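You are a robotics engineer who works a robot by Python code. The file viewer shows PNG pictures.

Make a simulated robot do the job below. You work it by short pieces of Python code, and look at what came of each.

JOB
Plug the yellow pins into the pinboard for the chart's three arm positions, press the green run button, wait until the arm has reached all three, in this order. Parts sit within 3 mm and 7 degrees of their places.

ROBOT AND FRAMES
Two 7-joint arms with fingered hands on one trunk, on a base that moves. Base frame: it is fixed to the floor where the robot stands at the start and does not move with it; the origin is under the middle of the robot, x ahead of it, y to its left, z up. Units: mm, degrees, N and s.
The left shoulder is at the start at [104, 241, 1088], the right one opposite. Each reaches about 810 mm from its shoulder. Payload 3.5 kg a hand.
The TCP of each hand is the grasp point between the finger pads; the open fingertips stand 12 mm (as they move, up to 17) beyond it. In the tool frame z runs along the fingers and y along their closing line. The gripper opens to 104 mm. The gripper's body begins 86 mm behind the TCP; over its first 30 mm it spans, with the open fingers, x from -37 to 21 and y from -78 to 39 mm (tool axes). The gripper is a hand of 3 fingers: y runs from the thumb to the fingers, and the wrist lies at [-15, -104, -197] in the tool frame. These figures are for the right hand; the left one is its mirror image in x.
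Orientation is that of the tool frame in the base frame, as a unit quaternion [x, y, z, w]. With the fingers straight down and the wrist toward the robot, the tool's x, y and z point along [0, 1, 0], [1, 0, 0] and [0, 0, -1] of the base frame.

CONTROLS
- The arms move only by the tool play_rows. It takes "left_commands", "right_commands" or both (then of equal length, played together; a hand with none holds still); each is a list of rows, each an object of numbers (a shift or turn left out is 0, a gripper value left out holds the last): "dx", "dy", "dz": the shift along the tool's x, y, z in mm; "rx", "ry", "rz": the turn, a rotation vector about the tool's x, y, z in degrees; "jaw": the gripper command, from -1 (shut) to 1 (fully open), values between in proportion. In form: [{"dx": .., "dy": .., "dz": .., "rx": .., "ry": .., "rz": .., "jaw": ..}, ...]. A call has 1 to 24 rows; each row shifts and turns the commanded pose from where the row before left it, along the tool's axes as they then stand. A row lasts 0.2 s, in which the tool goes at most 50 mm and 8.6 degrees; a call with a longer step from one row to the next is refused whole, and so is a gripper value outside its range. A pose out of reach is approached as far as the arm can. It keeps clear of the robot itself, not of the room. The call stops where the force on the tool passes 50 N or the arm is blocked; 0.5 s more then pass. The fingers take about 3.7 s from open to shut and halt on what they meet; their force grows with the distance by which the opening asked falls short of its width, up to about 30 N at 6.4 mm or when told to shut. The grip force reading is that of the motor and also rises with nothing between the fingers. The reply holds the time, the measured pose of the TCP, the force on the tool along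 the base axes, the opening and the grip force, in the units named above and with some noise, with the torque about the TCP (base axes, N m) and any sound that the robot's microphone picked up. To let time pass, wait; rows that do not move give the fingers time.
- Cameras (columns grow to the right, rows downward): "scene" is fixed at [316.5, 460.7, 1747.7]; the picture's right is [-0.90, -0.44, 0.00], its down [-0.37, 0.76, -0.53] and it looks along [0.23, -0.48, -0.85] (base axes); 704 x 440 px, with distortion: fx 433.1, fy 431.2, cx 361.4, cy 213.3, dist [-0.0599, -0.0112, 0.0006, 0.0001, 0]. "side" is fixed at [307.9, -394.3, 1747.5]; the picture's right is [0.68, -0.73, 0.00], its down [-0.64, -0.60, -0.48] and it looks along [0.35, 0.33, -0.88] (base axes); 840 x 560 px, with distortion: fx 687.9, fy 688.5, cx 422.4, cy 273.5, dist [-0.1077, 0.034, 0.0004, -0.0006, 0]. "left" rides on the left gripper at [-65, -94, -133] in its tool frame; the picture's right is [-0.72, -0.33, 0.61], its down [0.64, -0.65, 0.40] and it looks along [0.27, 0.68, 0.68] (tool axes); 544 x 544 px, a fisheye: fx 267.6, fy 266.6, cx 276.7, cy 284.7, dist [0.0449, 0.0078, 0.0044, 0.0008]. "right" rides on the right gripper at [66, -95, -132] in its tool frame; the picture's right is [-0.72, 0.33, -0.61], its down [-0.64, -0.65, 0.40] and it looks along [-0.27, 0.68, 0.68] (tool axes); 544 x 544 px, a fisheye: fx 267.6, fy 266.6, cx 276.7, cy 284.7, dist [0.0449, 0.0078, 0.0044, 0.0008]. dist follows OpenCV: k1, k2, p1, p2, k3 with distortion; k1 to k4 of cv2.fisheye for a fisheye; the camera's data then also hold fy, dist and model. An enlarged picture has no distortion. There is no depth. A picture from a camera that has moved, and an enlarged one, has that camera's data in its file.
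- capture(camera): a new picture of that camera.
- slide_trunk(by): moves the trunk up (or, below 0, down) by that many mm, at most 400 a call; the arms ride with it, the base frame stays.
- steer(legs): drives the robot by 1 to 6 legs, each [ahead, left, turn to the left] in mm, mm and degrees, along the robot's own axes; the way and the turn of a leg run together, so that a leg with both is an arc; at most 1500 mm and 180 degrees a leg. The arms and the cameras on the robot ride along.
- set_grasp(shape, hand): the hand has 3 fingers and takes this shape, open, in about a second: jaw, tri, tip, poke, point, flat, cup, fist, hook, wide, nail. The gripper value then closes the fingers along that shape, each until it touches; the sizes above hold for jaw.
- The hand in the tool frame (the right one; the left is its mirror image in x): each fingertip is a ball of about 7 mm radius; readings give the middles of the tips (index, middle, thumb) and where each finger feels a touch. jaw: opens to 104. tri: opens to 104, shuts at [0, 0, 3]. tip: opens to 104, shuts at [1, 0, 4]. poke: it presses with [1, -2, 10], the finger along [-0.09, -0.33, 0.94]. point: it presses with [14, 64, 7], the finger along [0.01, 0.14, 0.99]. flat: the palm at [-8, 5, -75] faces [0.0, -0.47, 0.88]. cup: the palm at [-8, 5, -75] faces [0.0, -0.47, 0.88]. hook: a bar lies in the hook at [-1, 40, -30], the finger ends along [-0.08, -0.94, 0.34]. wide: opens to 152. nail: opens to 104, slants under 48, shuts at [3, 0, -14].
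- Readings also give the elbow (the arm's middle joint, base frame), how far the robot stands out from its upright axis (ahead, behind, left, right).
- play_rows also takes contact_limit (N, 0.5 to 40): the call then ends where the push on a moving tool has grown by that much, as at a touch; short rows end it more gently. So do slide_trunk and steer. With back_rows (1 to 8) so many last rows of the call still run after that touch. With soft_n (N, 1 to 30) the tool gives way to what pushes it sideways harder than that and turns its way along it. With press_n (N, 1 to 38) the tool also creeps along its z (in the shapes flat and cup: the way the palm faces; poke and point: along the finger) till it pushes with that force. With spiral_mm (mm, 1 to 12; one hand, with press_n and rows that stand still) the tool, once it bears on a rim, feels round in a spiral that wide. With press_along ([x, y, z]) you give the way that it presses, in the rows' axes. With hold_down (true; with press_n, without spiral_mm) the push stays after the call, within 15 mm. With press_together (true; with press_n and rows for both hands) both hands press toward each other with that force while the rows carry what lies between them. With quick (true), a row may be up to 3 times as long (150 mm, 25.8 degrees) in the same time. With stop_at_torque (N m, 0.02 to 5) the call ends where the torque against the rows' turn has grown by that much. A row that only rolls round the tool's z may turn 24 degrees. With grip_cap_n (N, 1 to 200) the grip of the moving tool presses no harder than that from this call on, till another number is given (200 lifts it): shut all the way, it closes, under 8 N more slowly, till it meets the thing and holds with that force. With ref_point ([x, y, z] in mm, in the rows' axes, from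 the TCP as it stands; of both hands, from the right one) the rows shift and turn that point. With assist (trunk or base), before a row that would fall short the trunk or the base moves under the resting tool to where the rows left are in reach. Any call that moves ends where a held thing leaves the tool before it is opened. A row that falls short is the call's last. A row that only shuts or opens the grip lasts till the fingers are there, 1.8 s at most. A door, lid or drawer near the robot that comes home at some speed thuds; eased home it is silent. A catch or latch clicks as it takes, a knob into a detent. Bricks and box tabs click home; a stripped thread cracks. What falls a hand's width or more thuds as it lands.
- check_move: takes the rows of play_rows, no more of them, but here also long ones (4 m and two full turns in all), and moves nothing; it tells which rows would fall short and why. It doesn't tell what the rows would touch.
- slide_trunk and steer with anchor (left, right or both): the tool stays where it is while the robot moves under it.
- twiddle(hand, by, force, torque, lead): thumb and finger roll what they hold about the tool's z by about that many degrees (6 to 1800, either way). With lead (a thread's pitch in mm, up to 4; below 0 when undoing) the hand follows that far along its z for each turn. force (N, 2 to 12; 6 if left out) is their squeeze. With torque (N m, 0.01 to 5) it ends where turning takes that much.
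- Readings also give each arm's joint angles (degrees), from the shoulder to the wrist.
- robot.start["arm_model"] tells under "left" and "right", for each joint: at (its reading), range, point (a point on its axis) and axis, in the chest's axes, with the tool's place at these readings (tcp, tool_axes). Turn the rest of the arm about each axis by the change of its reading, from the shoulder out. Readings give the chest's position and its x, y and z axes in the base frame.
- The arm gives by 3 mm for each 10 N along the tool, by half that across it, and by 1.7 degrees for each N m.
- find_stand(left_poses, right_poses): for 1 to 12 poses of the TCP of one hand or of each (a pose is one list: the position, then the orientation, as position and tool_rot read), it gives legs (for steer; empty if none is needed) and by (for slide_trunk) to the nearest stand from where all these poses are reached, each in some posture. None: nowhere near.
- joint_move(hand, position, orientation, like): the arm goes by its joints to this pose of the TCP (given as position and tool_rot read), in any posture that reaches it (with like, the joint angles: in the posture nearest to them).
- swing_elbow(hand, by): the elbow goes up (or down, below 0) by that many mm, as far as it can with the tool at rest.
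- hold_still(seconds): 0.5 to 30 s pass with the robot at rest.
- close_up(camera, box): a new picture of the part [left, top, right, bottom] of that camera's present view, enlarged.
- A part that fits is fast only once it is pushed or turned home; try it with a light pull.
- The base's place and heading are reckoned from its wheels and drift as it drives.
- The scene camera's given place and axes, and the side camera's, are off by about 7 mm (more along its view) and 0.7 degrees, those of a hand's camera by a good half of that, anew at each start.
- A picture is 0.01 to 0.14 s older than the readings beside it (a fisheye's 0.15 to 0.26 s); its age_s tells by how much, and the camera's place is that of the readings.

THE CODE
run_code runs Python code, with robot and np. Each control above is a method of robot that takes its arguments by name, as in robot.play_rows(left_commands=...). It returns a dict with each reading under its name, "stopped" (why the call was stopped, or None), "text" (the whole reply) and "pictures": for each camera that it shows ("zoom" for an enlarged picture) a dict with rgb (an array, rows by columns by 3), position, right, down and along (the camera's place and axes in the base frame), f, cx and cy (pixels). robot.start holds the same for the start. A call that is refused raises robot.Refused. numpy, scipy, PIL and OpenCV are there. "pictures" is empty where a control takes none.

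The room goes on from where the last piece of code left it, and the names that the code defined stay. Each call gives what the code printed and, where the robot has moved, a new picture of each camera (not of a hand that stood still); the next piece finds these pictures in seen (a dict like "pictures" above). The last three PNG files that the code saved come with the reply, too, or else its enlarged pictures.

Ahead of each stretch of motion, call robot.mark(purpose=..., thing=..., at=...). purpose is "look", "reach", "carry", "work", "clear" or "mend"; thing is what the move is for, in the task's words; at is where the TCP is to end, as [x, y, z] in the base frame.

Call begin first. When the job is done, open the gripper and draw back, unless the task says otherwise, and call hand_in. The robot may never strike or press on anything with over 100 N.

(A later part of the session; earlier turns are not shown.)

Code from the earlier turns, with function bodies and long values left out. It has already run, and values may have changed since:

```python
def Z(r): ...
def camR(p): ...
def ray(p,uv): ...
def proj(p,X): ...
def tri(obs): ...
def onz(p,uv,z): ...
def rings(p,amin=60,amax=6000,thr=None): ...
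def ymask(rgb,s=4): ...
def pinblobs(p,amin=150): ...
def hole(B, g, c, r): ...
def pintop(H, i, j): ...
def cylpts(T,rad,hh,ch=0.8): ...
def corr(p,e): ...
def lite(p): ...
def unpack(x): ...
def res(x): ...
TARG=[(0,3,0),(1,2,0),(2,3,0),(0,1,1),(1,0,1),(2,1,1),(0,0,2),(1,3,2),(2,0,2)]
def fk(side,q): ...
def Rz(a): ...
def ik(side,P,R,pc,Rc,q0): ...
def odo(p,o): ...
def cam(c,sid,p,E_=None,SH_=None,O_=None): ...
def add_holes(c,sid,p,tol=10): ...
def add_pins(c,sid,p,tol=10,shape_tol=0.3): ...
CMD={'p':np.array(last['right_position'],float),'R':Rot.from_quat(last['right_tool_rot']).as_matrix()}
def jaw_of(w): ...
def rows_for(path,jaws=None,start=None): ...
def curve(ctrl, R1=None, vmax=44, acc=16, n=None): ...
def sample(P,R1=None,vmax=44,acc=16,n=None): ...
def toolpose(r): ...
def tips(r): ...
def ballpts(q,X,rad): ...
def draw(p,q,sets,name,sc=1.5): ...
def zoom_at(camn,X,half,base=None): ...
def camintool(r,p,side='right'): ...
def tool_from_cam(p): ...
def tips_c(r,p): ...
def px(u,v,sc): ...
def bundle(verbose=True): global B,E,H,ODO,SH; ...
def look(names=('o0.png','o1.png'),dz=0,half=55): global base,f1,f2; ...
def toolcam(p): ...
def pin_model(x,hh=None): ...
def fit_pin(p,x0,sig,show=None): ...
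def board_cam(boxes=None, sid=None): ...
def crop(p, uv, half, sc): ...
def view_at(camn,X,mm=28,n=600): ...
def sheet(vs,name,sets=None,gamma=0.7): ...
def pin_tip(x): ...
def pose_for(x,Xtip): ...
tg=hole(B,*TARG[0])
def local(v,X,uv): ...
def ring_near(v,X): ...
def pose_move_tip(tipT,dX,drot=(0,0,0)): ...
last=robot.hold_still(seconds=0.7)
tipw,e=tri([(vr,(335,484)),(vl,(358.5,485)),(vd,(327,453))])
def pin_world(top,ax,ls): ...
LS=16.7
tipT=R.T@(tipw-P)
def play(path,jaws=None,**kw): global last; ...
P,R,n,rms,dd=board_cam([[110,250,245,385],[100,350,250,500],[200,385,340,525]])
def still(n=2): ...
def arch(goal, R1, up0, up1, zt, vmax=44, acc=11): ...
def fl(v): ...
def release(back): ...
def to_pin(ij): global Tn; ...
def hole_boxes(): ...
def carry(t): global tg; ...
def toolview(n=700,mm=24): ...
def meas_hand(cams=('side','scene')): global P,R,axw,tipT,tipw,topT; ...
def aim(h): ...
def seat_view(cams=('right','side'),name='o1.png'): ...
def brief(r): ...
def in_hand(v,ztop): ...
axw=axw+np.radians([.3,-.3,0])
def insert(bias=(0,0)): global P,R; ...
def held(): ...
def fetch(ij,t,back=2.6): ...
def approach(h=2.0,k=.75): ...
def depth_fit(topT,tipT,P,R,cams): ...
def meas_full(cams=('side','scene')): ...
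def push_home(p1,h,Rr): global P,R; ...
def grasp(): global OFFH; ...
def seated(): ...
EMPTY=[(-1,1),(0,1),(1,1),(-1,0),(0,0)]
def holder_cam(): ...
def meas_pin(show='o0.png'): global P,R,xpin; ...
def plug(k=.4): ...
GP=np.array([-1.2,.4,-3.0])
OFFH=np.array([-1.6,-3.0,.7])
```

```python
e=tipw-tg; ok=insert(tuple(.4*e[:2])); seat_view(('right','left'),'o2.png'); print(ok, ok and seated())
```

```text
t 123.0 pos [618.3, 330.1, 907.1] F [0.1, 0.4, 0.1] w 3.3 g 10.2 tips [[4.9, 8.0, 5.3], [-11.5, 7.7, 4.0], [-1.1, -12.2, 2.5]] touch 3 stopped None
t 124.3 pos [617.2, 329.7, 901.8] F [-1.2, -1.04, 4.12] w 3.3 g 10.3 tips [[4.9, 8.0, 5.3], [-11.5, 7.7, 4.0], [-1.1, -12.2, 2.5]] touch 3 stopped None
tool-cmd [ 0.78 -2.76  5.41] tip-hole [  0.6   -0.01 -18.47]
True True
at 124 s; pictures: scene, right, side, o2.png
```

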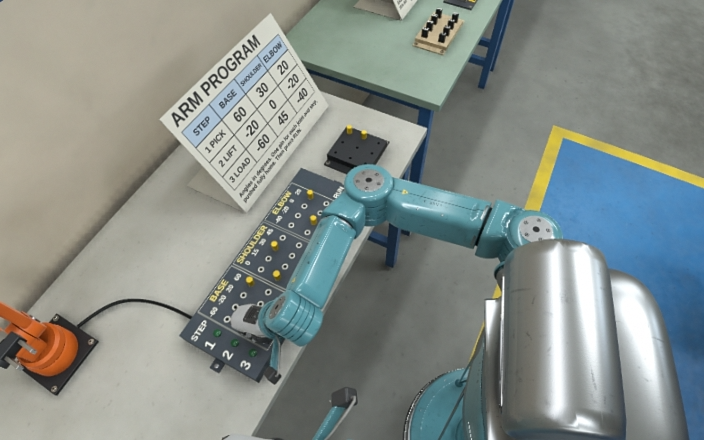

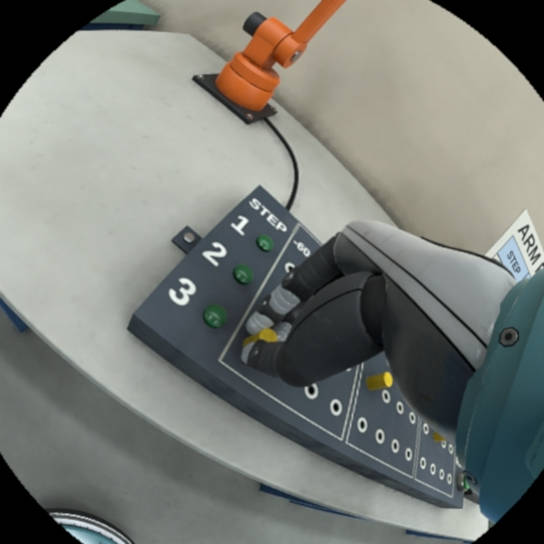

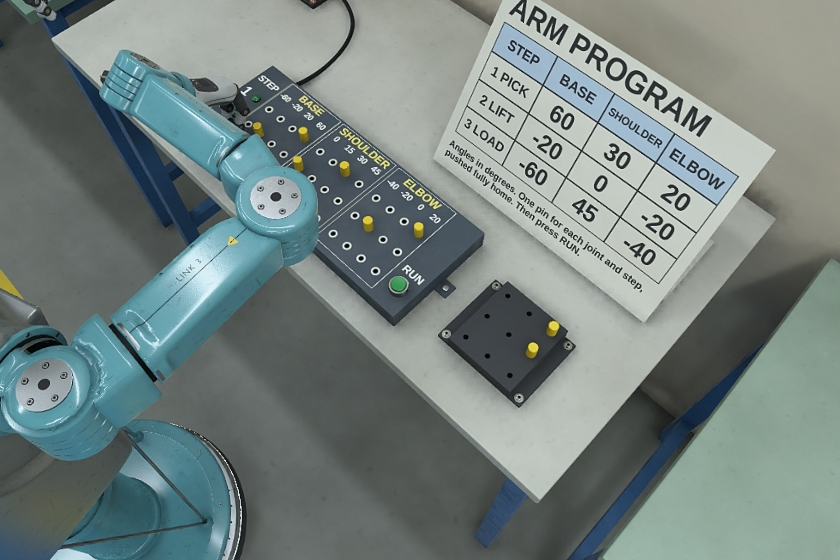

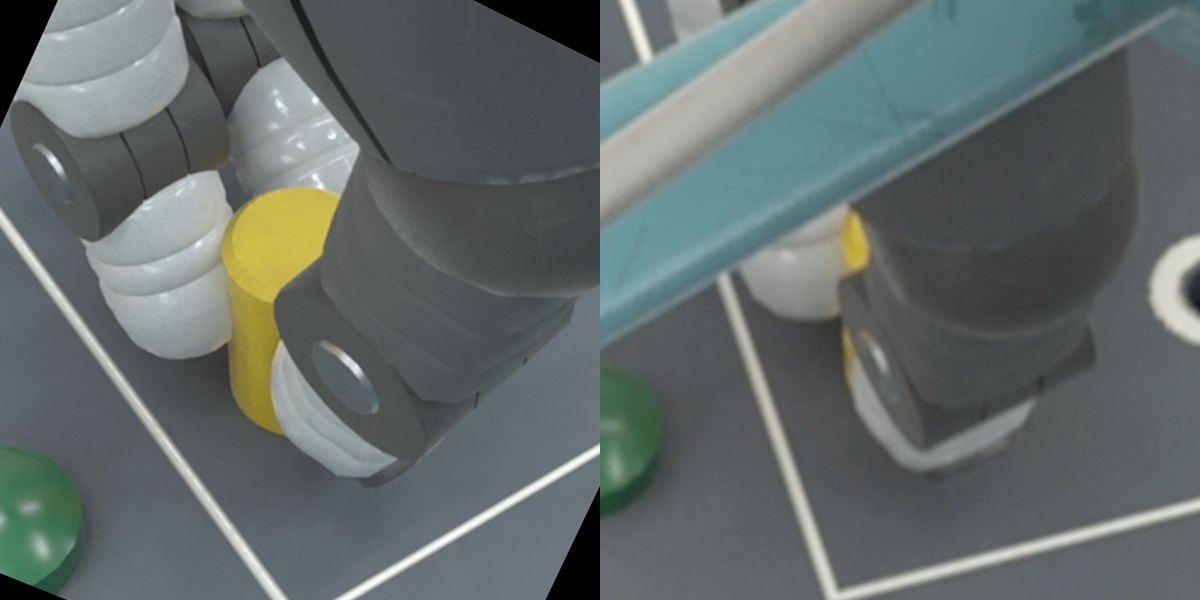

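```python
OFFB=np.array([-.5,-2.4,1.8])
fetch((0,-1),TARG[7]); EMPTY.append((0,-1)); meas_full(('side','scene'))
```

```text
t 125.8 pos [616.8, 330.0, 902.1] F [0.0, 0.7, -0.3] w 23.3 g 0.1 tips [[6.2, 18.5, 4.0], [-10.9, 19.6, 3.5], [0.4, -20.4, 3.0]] touch 0 stopped None
t 130.4 pos [669.4, -257.0, 913.4] F [0.75, 0.04, -0.54] w 23.6 g 0.1 tips [[6.2, 18.5, 4.0], [-10.9, 19.6, 3.5], [0.4, -20.4, 3.0]] touch 0 stopped None
tool-cmd [-1.58 -1.38 -2.28] 7 0.03 rot [ 0.56 -0.13 -0.39] pin expected [-2.37 -0.24 16.04] seen [-2.8   0.41 15.88] 0.66
t 131.7 pos [669.7, -259.7, 894.5] F [-0.1, -0.5, 0.4] w 23.6 g 0.1 tips [[6.2, 18.5, 4.0], [-10.9, 19.6, 3.5], [0.4, -20.4, 3.0]] touch 0 stopped None
tool-cmd [-1.76 -1.6   0.94] 7 0.04 rot [ 0.56 -0.1  -0.4 ] pin expected [-0.27  0.15 -1.04] seen [-0.63  0.89 -1.15] 0.82
Traceback (most recent call last):
  File "code56", line 3, in <module>
    fetch((0,-1),TARG[7]); EMPTY.append((0,-1)); meas_full(('side','scene'))
    ~~~~~^^^^^^^^^^^^^^^^
  File "code42", line 10, in fetch
    to_pin(ij); assert not last['stopped']; meas_pin(None); grasp(); assert held()
                                                            ~~~~~^^
  File "code47", line 7, in grasp
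    assert np.abs(xpin[:3]-GP).max()<1.7
           ^^^^^^^^^^^^^^^^^^^^^^^^^^^^^
AssertionError
at 132 s; pictures: scene, right, side, 639_zoom.png, 640_zoom.png, 642_zoom.png
```

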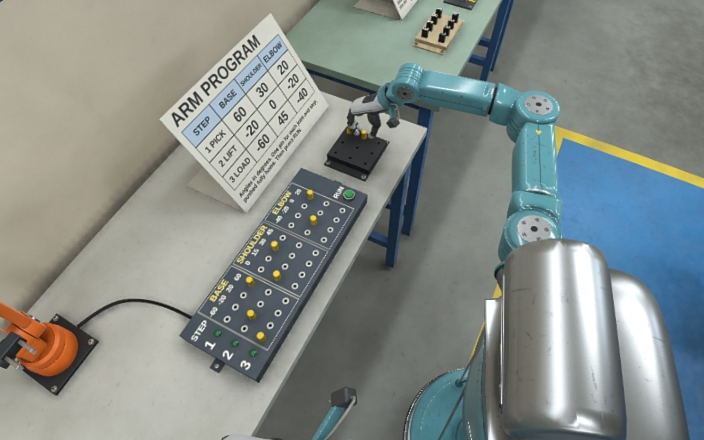

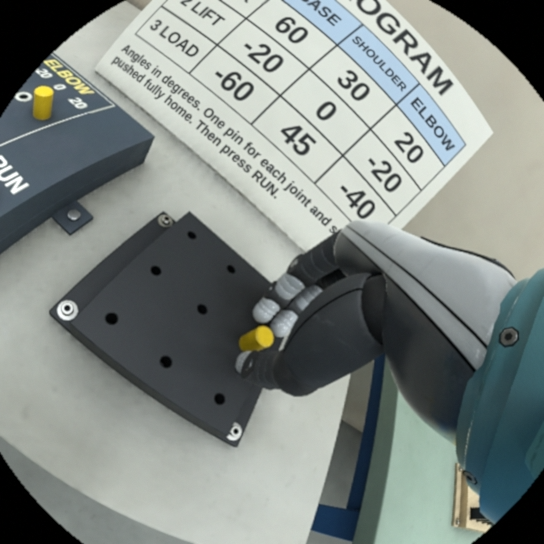

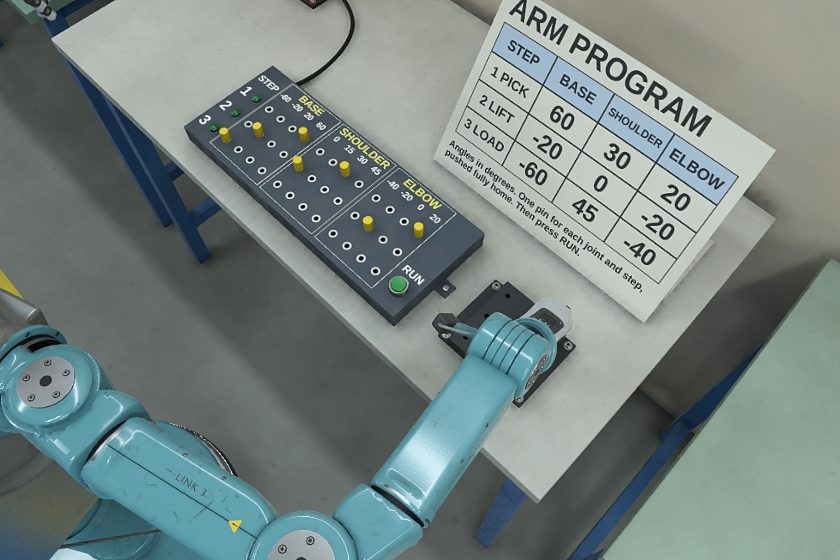

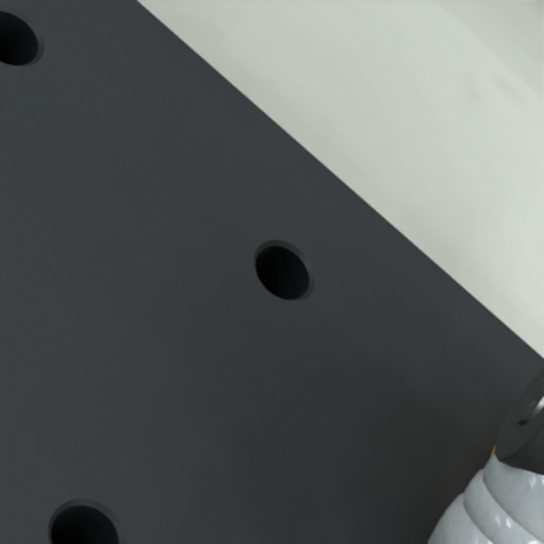

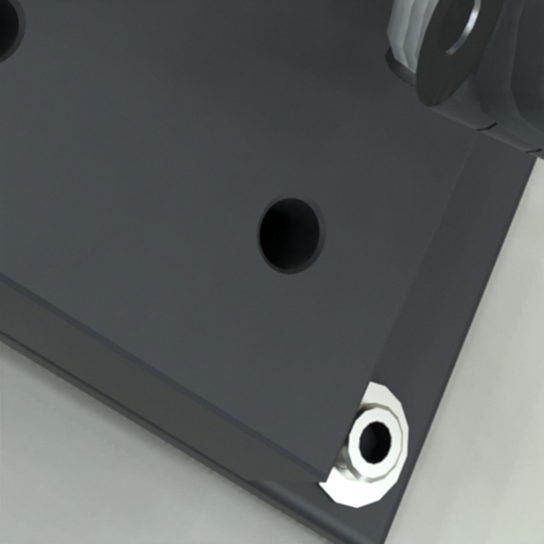

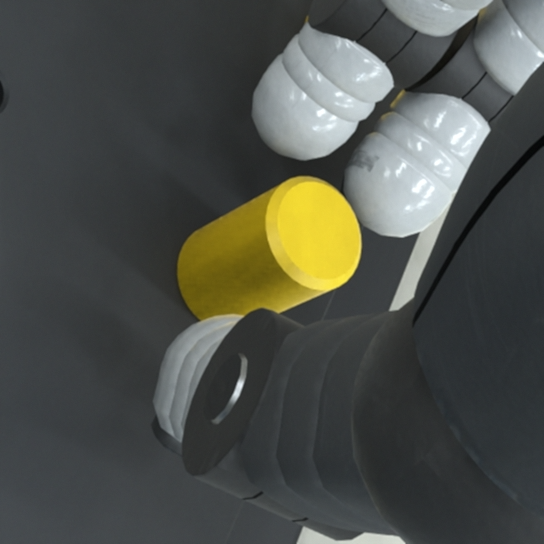

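```python
def close_on():
    d=xpin[:3]-GP; d=np.where(np.abs(d)>1.0,d,0)
    if np.any(d): play([(CMD['p']+CMD['R']@d,CMD['R'])]*2,[None,-1],grip_cap_n=10); xpin[:3]-=d
    else: play([(CMD['p'],CMD['R'])],-1,grip_cap_n=10)
def grasp():
    global OFFH
    off=.5*OFFH+.5*(P-CMD['p']+[.3,.3,1.2]); goal=P+R@(xpin[:3]-GP)-off; h=CMD['p'][2]-goal[2]
    path=curve([goal+[0,0,h*.75],goal+[0,0,h*.4],goal],vmax=9,acc=4); play(path+[path[-1]])
    meas_pin(None); OFFH=.4*OFFH+.6*(P-CMD['p'])
    assert np.abs(xpin[:3]-GP).max()<3
    close_on()
OFFH=P-CMD['p']; close_on(); assert held()
xpin[:3]=[-2.4,-.8,xpin[2]-1]
carry(TARG[7]); EMPTY.append((0,-1)); assert held(); meas_full(('side','scene'))
```

```text
t 133.3 pos [668.5, -258.2, 892.9] F [0.8, 0.5, 0.3] w 5.5 g 6.8 tips [[6.3, 11.5, 4.5], [-11.1, 8.8, 4.3], [0.1, -10.7, 3.0]] touch 3 stopped None
t 137.2 pos [614.1, 113.1, 928.6] F [-0.06, -0.08, -0.05] w 7.2 g 7.2 tips [[6.3, 11.5, 4.5], [-11.2, 8.2, 4.0], [0.5, -10.8, 3.1]] touch 3 stopped None
tip from head alone [-0.79  0.32 34.04] 0.99
depth {'side': (-1.2, 0.72), 'scene': (-2.2, 0.55)}
tip from head alone [-0.46 -0.4  32.84] 0.98
top [-0.56  0.63 -5.2 ] tip [-0.21 -0.65 32.84] 1.05 0.91 | tool-cmd [-0.38 -1.29  3.81] 18 0.09 | tip-hole [ 0.13  3.57 11.21] axis deg [-2.16  1.  ]
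at 137 s; pictures: scene, right, side, o0.png, o1.png
```

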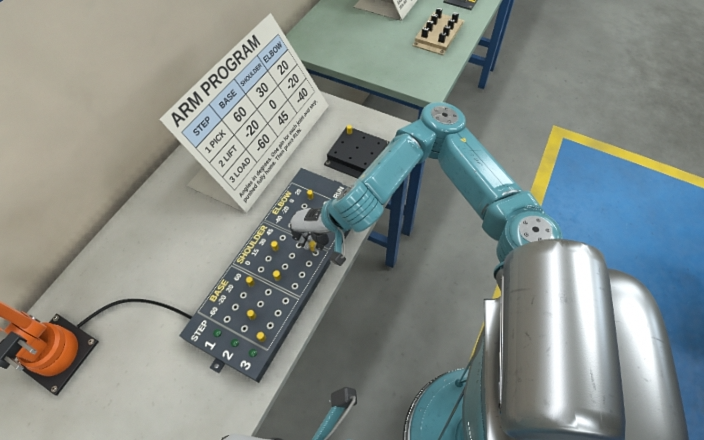

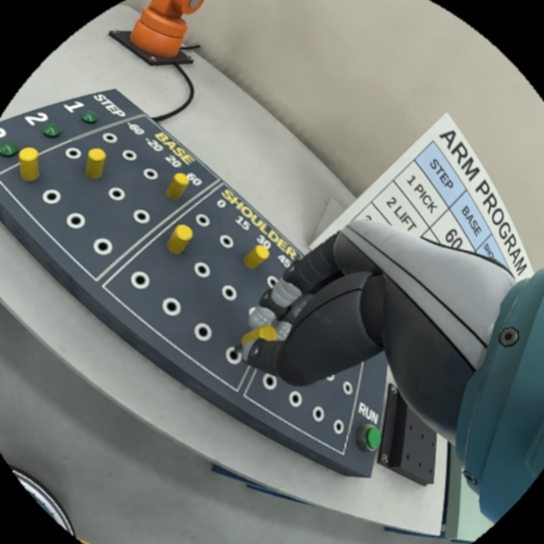

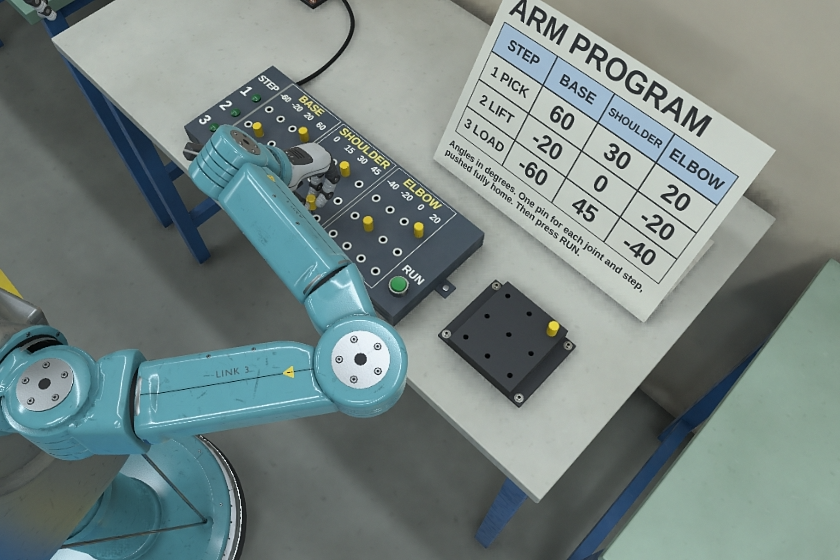

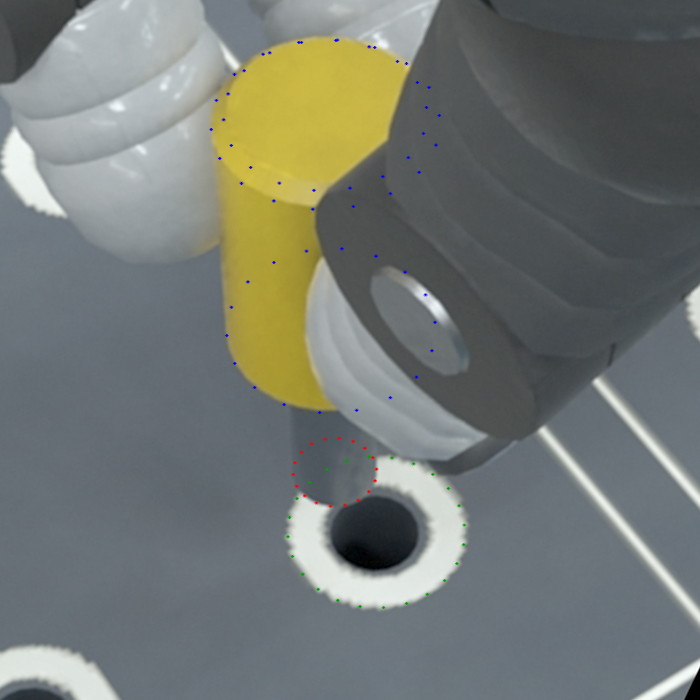

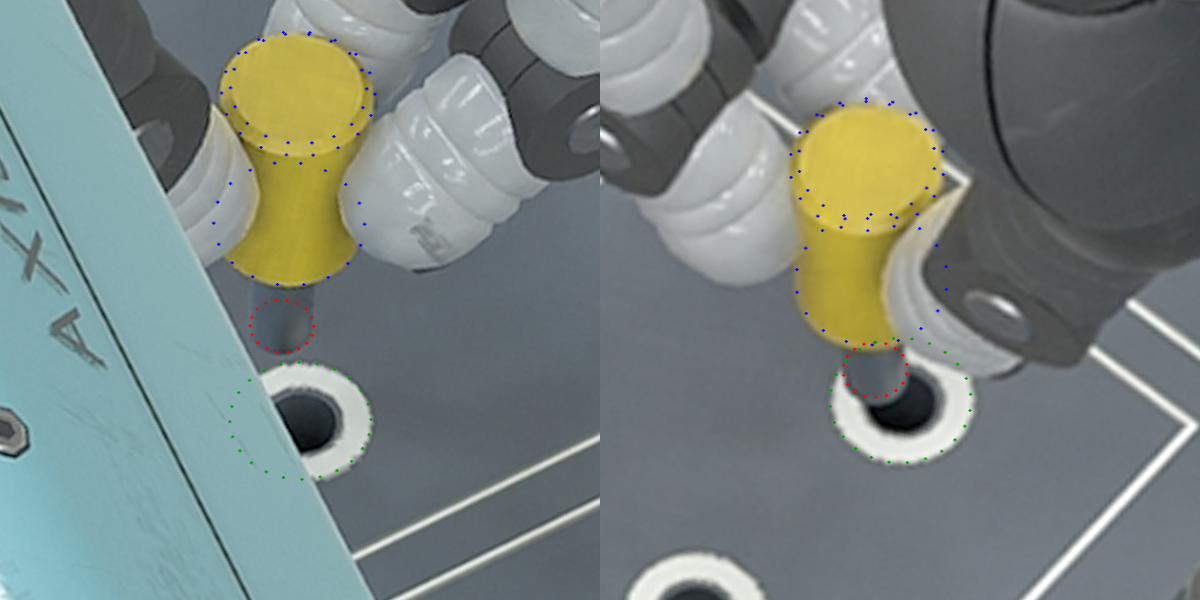

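```python
OFFB=np.array([-.2,-1.9,2.6]); plug(.5)
```

```text
t 138.5 pos [611.3, 109.8, 918.1] F [-0.07, -0.04, -0.26] w 7.2 g 7.2 tips [[6.3, 11.5, 4.5], [-11.2, 8.2, 4.0], [0.5, -10.8, 3.1]] touch 3 stopped None
tip from head alone [-0.46 -0.4  32.84] 0.98
depth {'side': (0.2, 0.77)}
tip from head alone [-0.56 -0.16 33.04] 0.98
top [-0.66  0.78 -5.  ] tip [-0.26 -0.46 33.04] 1.16 0.89 | tool-cmd [-0.8  -1.99  1.39] 21 0.09 | tip-hole [-0.3  -0.36  0.18] axis deg [0.08 0.23]
Traceback (most recent call last):
  File "code58", line 2, in <module>
    OFFB=np.array([-.2,-1.9,2.6]); plug(.5)
                                   ~~~~^^^^
  File "code52", line 4, in plug
    e=(tipw-tg); assert np.abs(e[:2]).max()<2.3 and e[2]>.7 and np.degrees(np.abs(axw[:2])).max()<2
                        ^^^^^^^^^^^^^^^^^^^^^^^^^^^^^^^^^^^^^^^^^^^^^^^^^^^^^^^^^^^^^^^^^^^^^^^^^^^
AssertionError
at 139 s; pictures: scene, right, side, o0.png, o1.png
```

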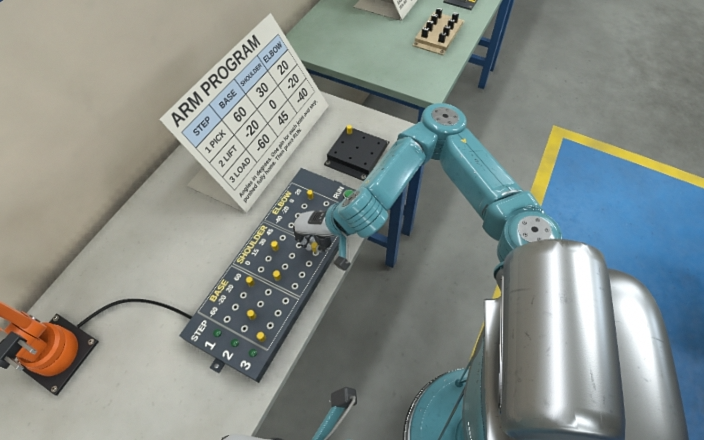

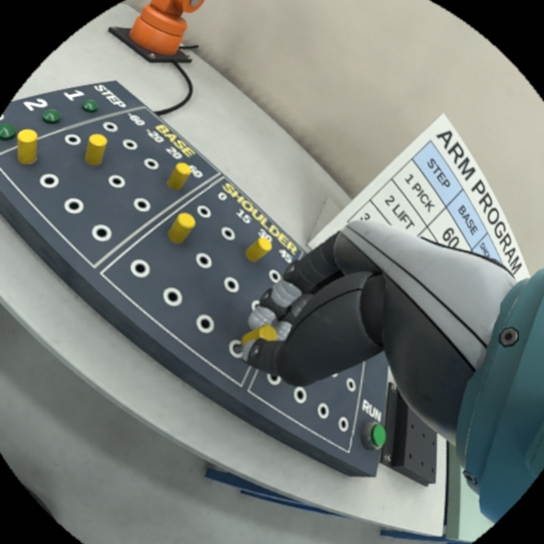

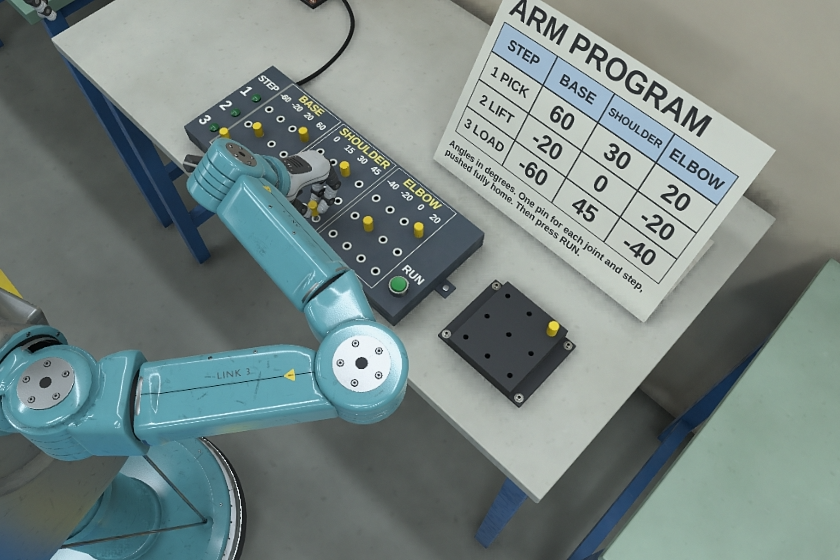

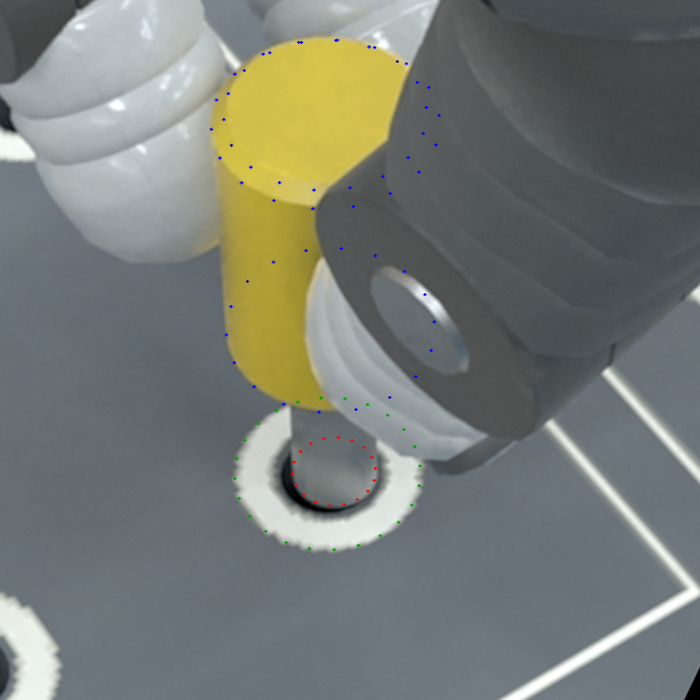

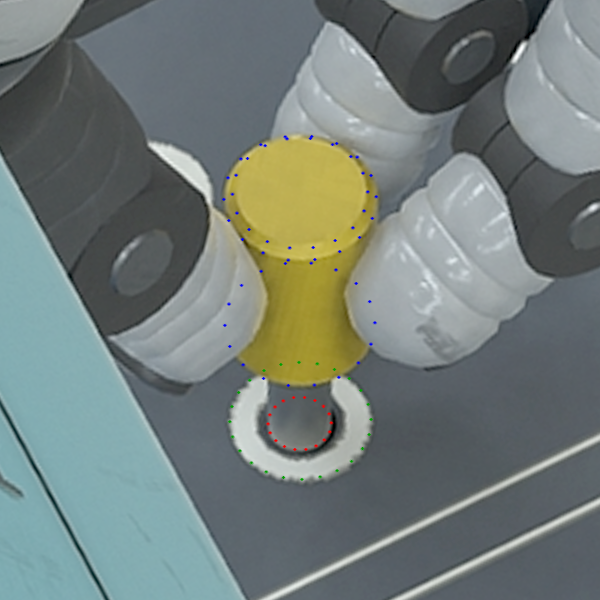

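```python
e=tipw-tg; ok=insert(tuple(.5*e[:2])); seat_view(('right','side'),'o2.png'); assert ok and seated()
OFFB=np.array([-.6,-1.7,2.4]); OFFH=np.array([-1.8,-2.2,.5])
release(2.6); assert last['right_gripper_width']>19
to_pin((1,-1)); meas_pin(None); grasp(); assert held()
xpin[:3]=[xpin[0]-.3,-.8,xpin[2]-1.3]
carry(TARG[8]); assert held(); meas_full(('side','scene'))
```

```text
t 140.3 pos [612.1, 110.6, 904.7] F [0.4, 0.1, 0.1] w 7.2 g 6.8 tips [[6.3, 11.5, 4.5], [-11.2, 8.2, 4.0], [0.5, -10.8, 3.1]] touch 3 stopped None
t 141.7 pos [612.4, 109.4, 900.6] F [-0.26, -0.46, 5.49] w 6.3 g 10.2 tips [[6.4, 9.5, 3.8], [-8.9, 8.1, 4.2], [0.5, -10.8, 3.1]] touch 3 stopped None
tool-cmd [-0.74 -1.52  4.94] tip-hole [ -0.01   0.36 -17.45]
t 143.0 pos [612.2, 109.4, 900.6] F [0.3, 0.4, -0.2] w 21.9 g 0.0 tips [[6.5, 18.7, 4.3], [-10.7, 19.3, 4.2], [-0.2, -19.2, 3.3]] touch 0 stopped None
t 146.9 pos [713.6, -259.3, 914.0] F [0.24, 0.02, -0.44] w 22.9 g 0.2 tips [[6.5, 18.7, 4.3], [-10.7, 19.3, 4.2], [-0.2, -19.2, 3.3]] touch 0 stopped None
tool-cmd [-1.21 -3.7  -1.36] 8 0.07 rot [ 0.33 -0.15 -0.1 ] pin expected [ 0.2  -0.24 17.14] seen [-0.06  0.42 17.  ] 0.73
t 148.3 pos [712.4, -258.8, 894.1] F [0.5, 0.3, 0.4] w 22.9 g 0.1 tips [[6.5, 18.7, 4.3], [-10.7, 19.3, 4.2], [-0.2, -19.2, 3.3]] touch 0 stopped None
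tool-cmd [-2.17 -3.39 -0.21] 8 0.09 rot [ 0.24 -0.16 -0.17] pin expected [-0.35  0.56 -3.23] seen [-0.75  1.32 -3.24] 0.85
t 149.7 pos [712.5, -258.7, 894.1] F [0.26, 0.03, 0.22] w 8.1 g 6.7 tips [[6.2, 9.7, 3.6], [-11.0, 10.1, 3.3], [0.4, -11.0, 3.1]] touch 3 stopped None
t 153.5 pos [613.8, 71.4, 925.3] F [0.16, -0.5, -0.23] w 7.0 g 9.6 tips [[6.2, 9.6, 3.9], [-11.0, 10.1, 3.3], [0.2, -11.0, 1.9]] touch 3 stopped None
tip from head alone [-3.15 -0.71 33.51] 0.94
depth {'side': (-0.2, 0.82), 'scene': (-1.0, 0.62)}
tip from head alone [-3.14 -0.77 33.31] 0.94
top [-2.6   0.53 -4.74] tip [-2.74 -0.92 33.31] 0.92 0.87 | tool-cmd [-0.59 -2.46  1.7 ] 18 0.12 | tip-hole [-0.31 -2.2   7.48] axis deg [-2.51  0.22]
at 154 s; pictures: scene, right, side, o2.png, o0.png, o1.png
```

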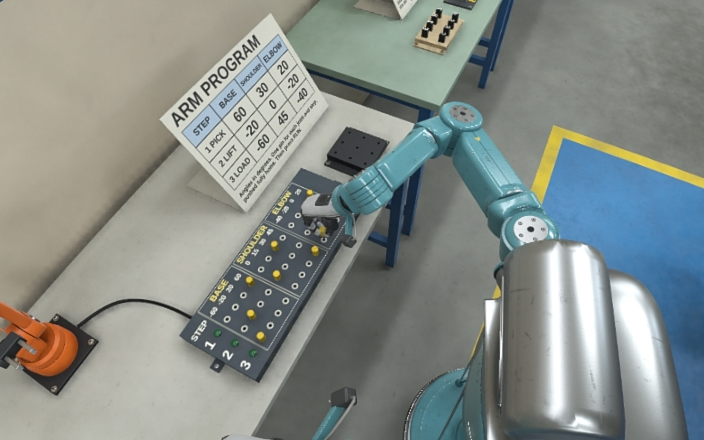

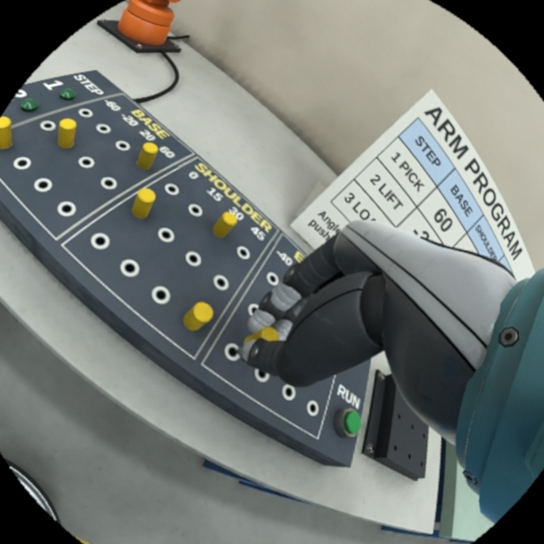

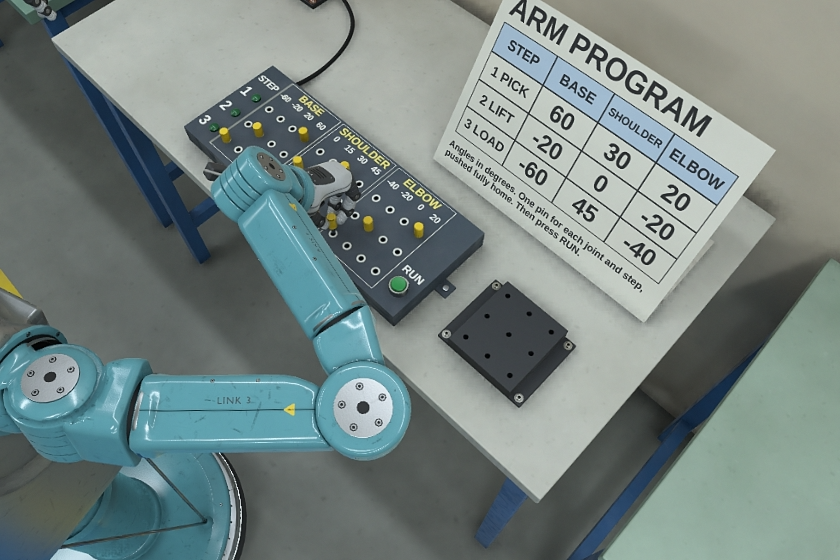

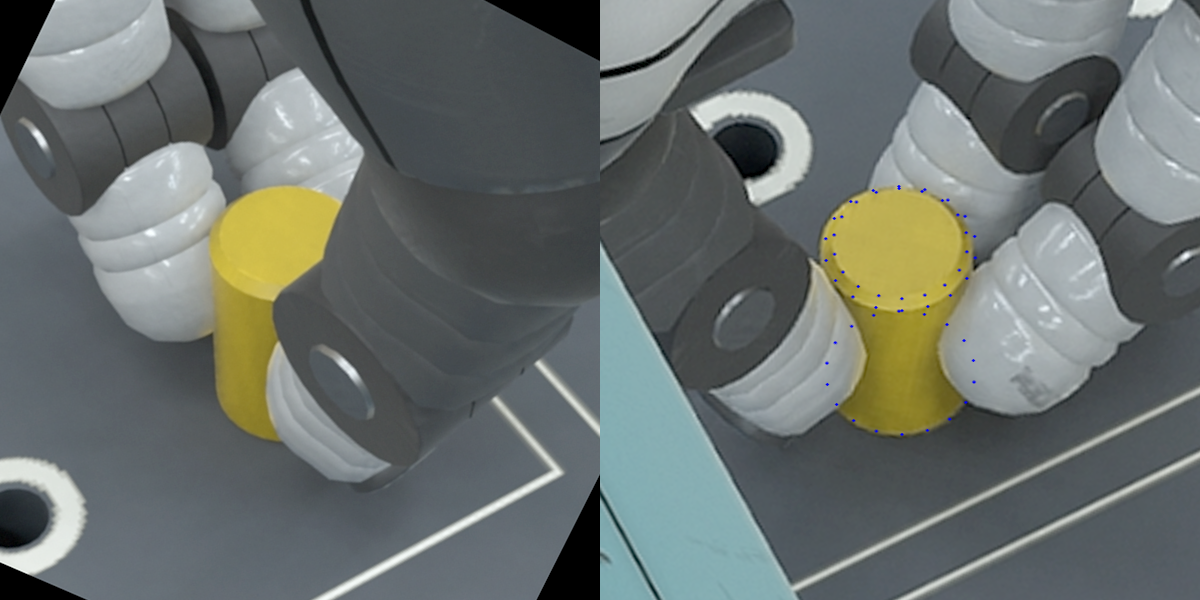

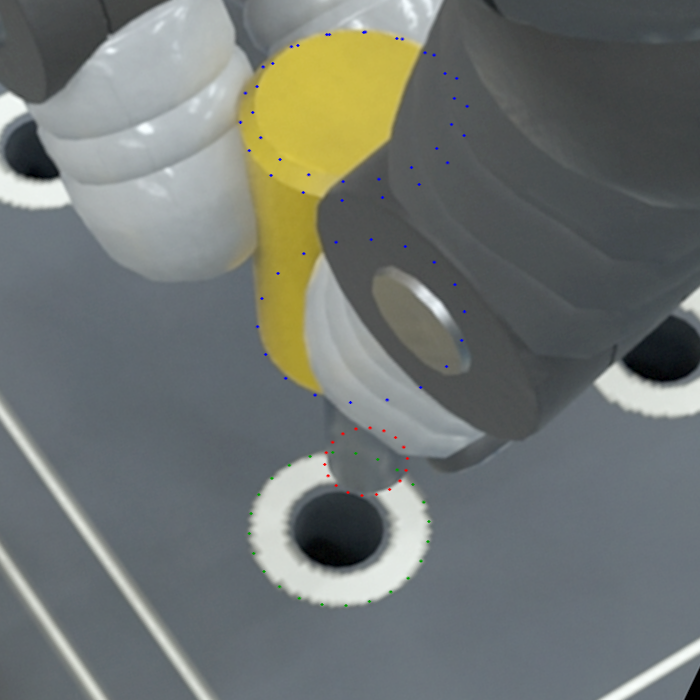

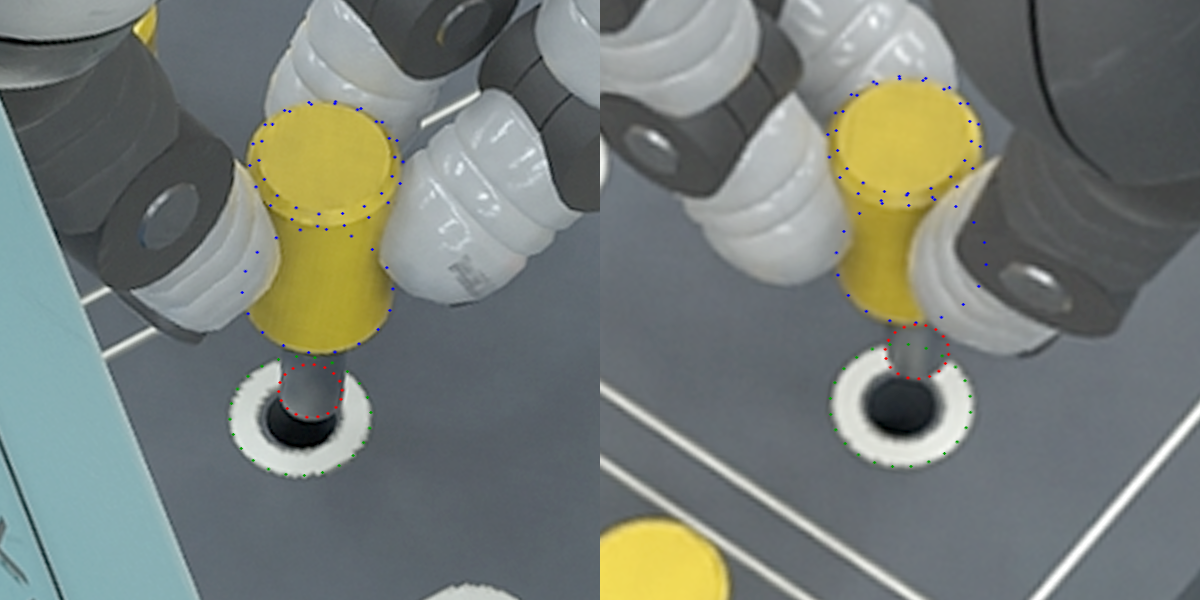

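```python
OFFB=np.array([-.7,-1.7,1.2])
approach(h=2.4,k=.7); meas_full(('side',))
e=tipw-tg; assert np.abs(e[:2]).max()<2.3 and (e[2]>.7 or np.linalg.norm(e[:2])<.8)
ok=insert(tuple(.3*e[:2])); seat_view(('right','side'),'o2.png'); print(ok, ok and seated())
```

```text
t 154.6 pos [612.4, 74.1, 920.2] F [0.39, 0.29, -0.13] w 7.0 g 10.2 tips [[6.2, 9.6, 3.9], [-11.0, 10.1, 3.3], [0.2, -11.0, 1.9]] touch 3 stopped None
tip from head alone [-3.14 -0.68 33.31] 0.93
depth {'side': (0.1, 0.85)}
tip from head alone [-3.19 -0.54 33.41] 0.93
top [-2.64  0.58 -4.64] tip [-2.89 -0.89 33.41] 1.13 0.87 | tool-cmd [-0.2  -1.36  0.72] 15 0.07 | tip-hole [0.73 0.42 1.66] axis deg [ 0.36 -0.13]
t 156.3 pos [611.1, 74.4, 918.9] F [0.1, 0.3, 1.5] w 7.6 g 10.1 tips [[5.4, 7.5, 3.0], [-11.0, 10.1, 3.3], [-1.0, -11.6, 2.5]] touch 3 stopped stopped in row 6 (right hand): the force on the tool changed by as much as was asked; the commanded pose now lies on the row's line, as far along as the tool got
    stopped in row 6 (right hand) : the force on the tool changed by as much as was asked; the commanded pose now lies on the row's line, as far along as the tool got
False False
at 156 s; pictures: scene, right, side, o0.png, o1.png, o2.png
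```

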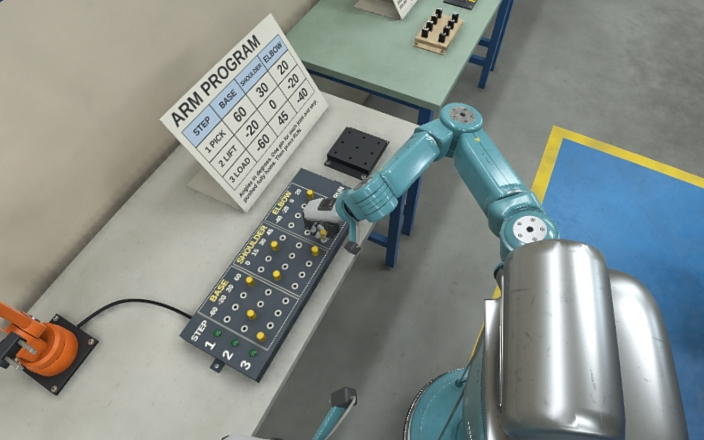

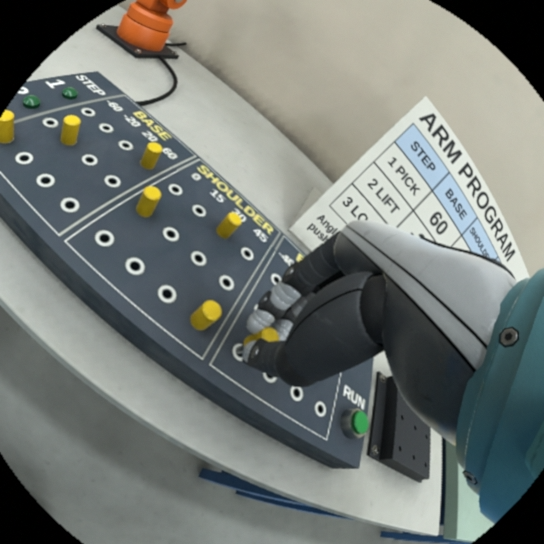

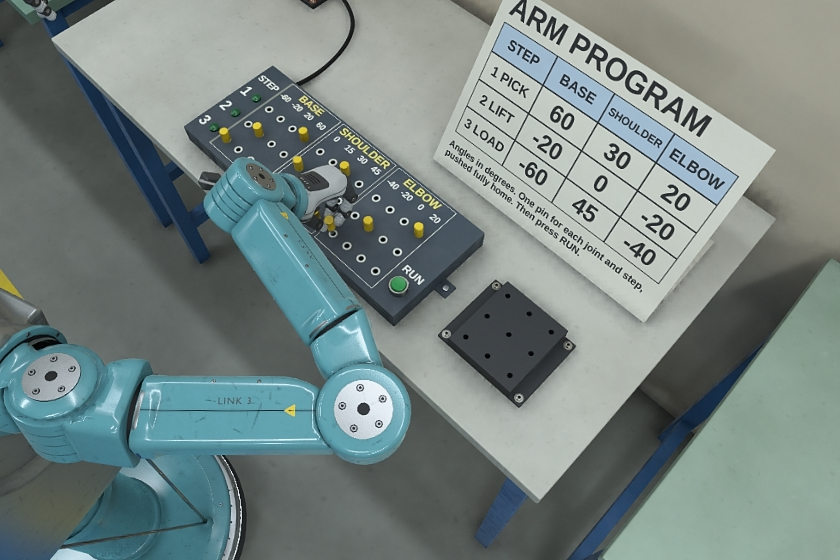

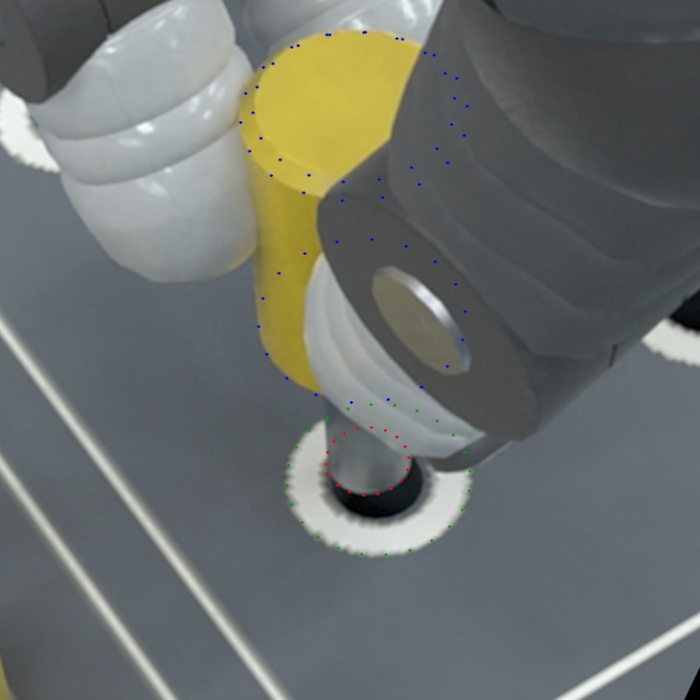

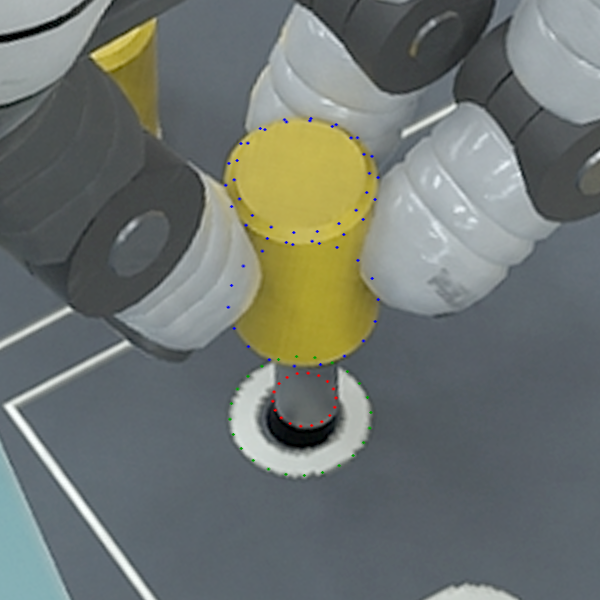

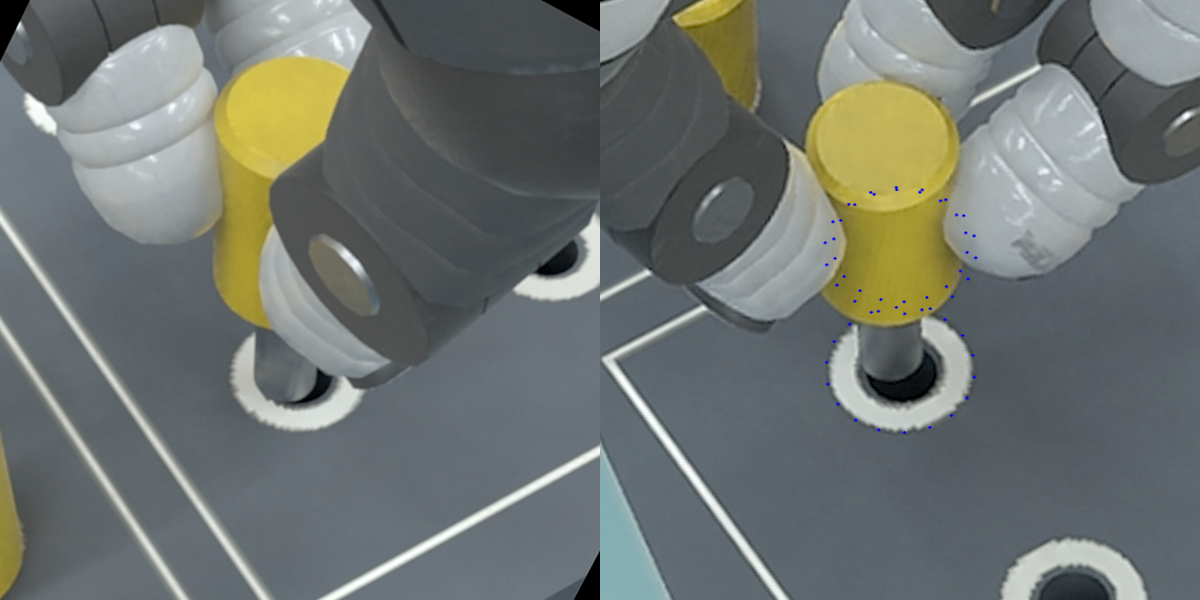

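```python
meas_full(('side','scene'))
```

```text
tip from head alone [-2.5  -0.18 33.41] 0.96
depth {'side': (-0.6, 0.72), 'scene': (-1.5, 0.56)}
tip from head alone [-2.29 -0.5  32.81] 0.96
top [-2.67 -0.03 -5.24] tip [-1.89 -0.8  32.81] 1.21 0.89 | tool-cmd [ 0.09 -1.28  1.18] 21 0.1 | tip-hole [-0.17  1.82  0.99] axis deg [1.51 1.41]
at 156 s; pictures: o0.png, o1.png
```

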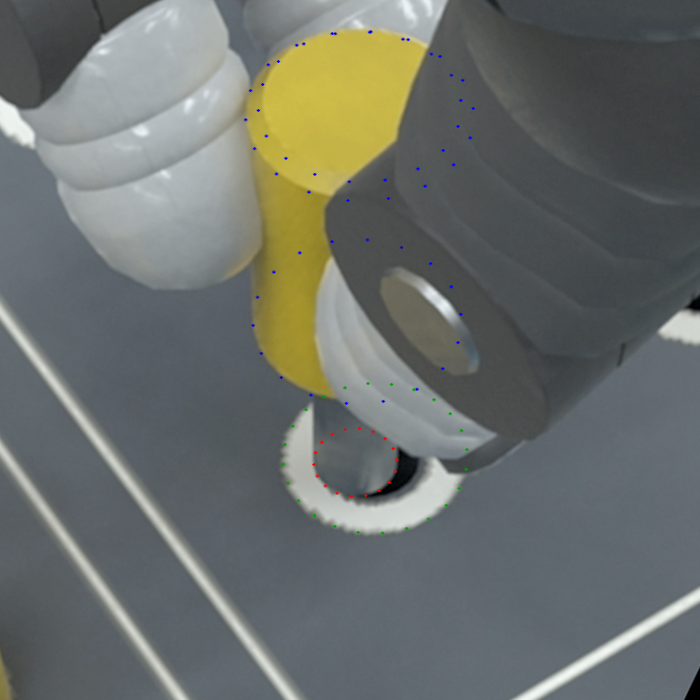

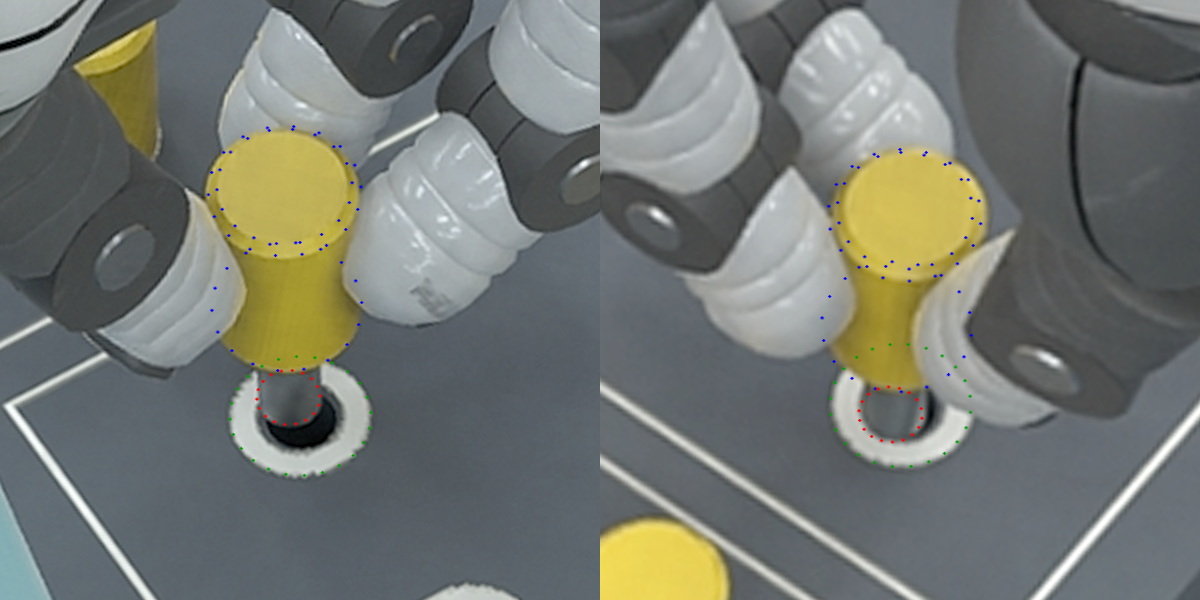

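```python
g,Rr=pose_move_tip(tipT,[.15,-1.8,0],.7*np.degrees(np.cross(axw,[0,0,-1.]))); p1=g; h=.5
robot.mark(purpose='mend',thing='yellow pin',at=fl(p1-[0,0,h+LS]))
r=play([(p1-[0,0,z],Rr) for z in (-1.0,-.6,.5,2.2,4.8,8,11.5,14.5)],contact_limit=3.5)
if not r['stopped'] and r['right_wrist_force'][2]<2.5: push_home(p1,h,Rr)
seat_view(('right','side','scene'))
```

```text
t 158.4 pos [612.4, 73.6, 903.6] F [-1.0, 0.8, 0.2] w 8.5 g 9.9 tips [[5.1, 9.5, 4.2], [-11.7, 10.5, 2.5], [0.0, -10.6, 1.7]] touch 3 stopped None
t 159.8 pos [611.3, 73.8, 899.2] F [-0.32, -0.14, 6.58] w 7.9 g 10.3 tips [[7.1, 7.9, 4.5], [-11.7, 10.5, 2.5], [-0.6, -9.9, 1.1]] touch 3 stopped None
tool-cmd [ 0.35 -1.28  3.74] tip-hole [  0.36  -0.01 -17.96]
at 160 s; pictures: scene, right, side, o1.png
```

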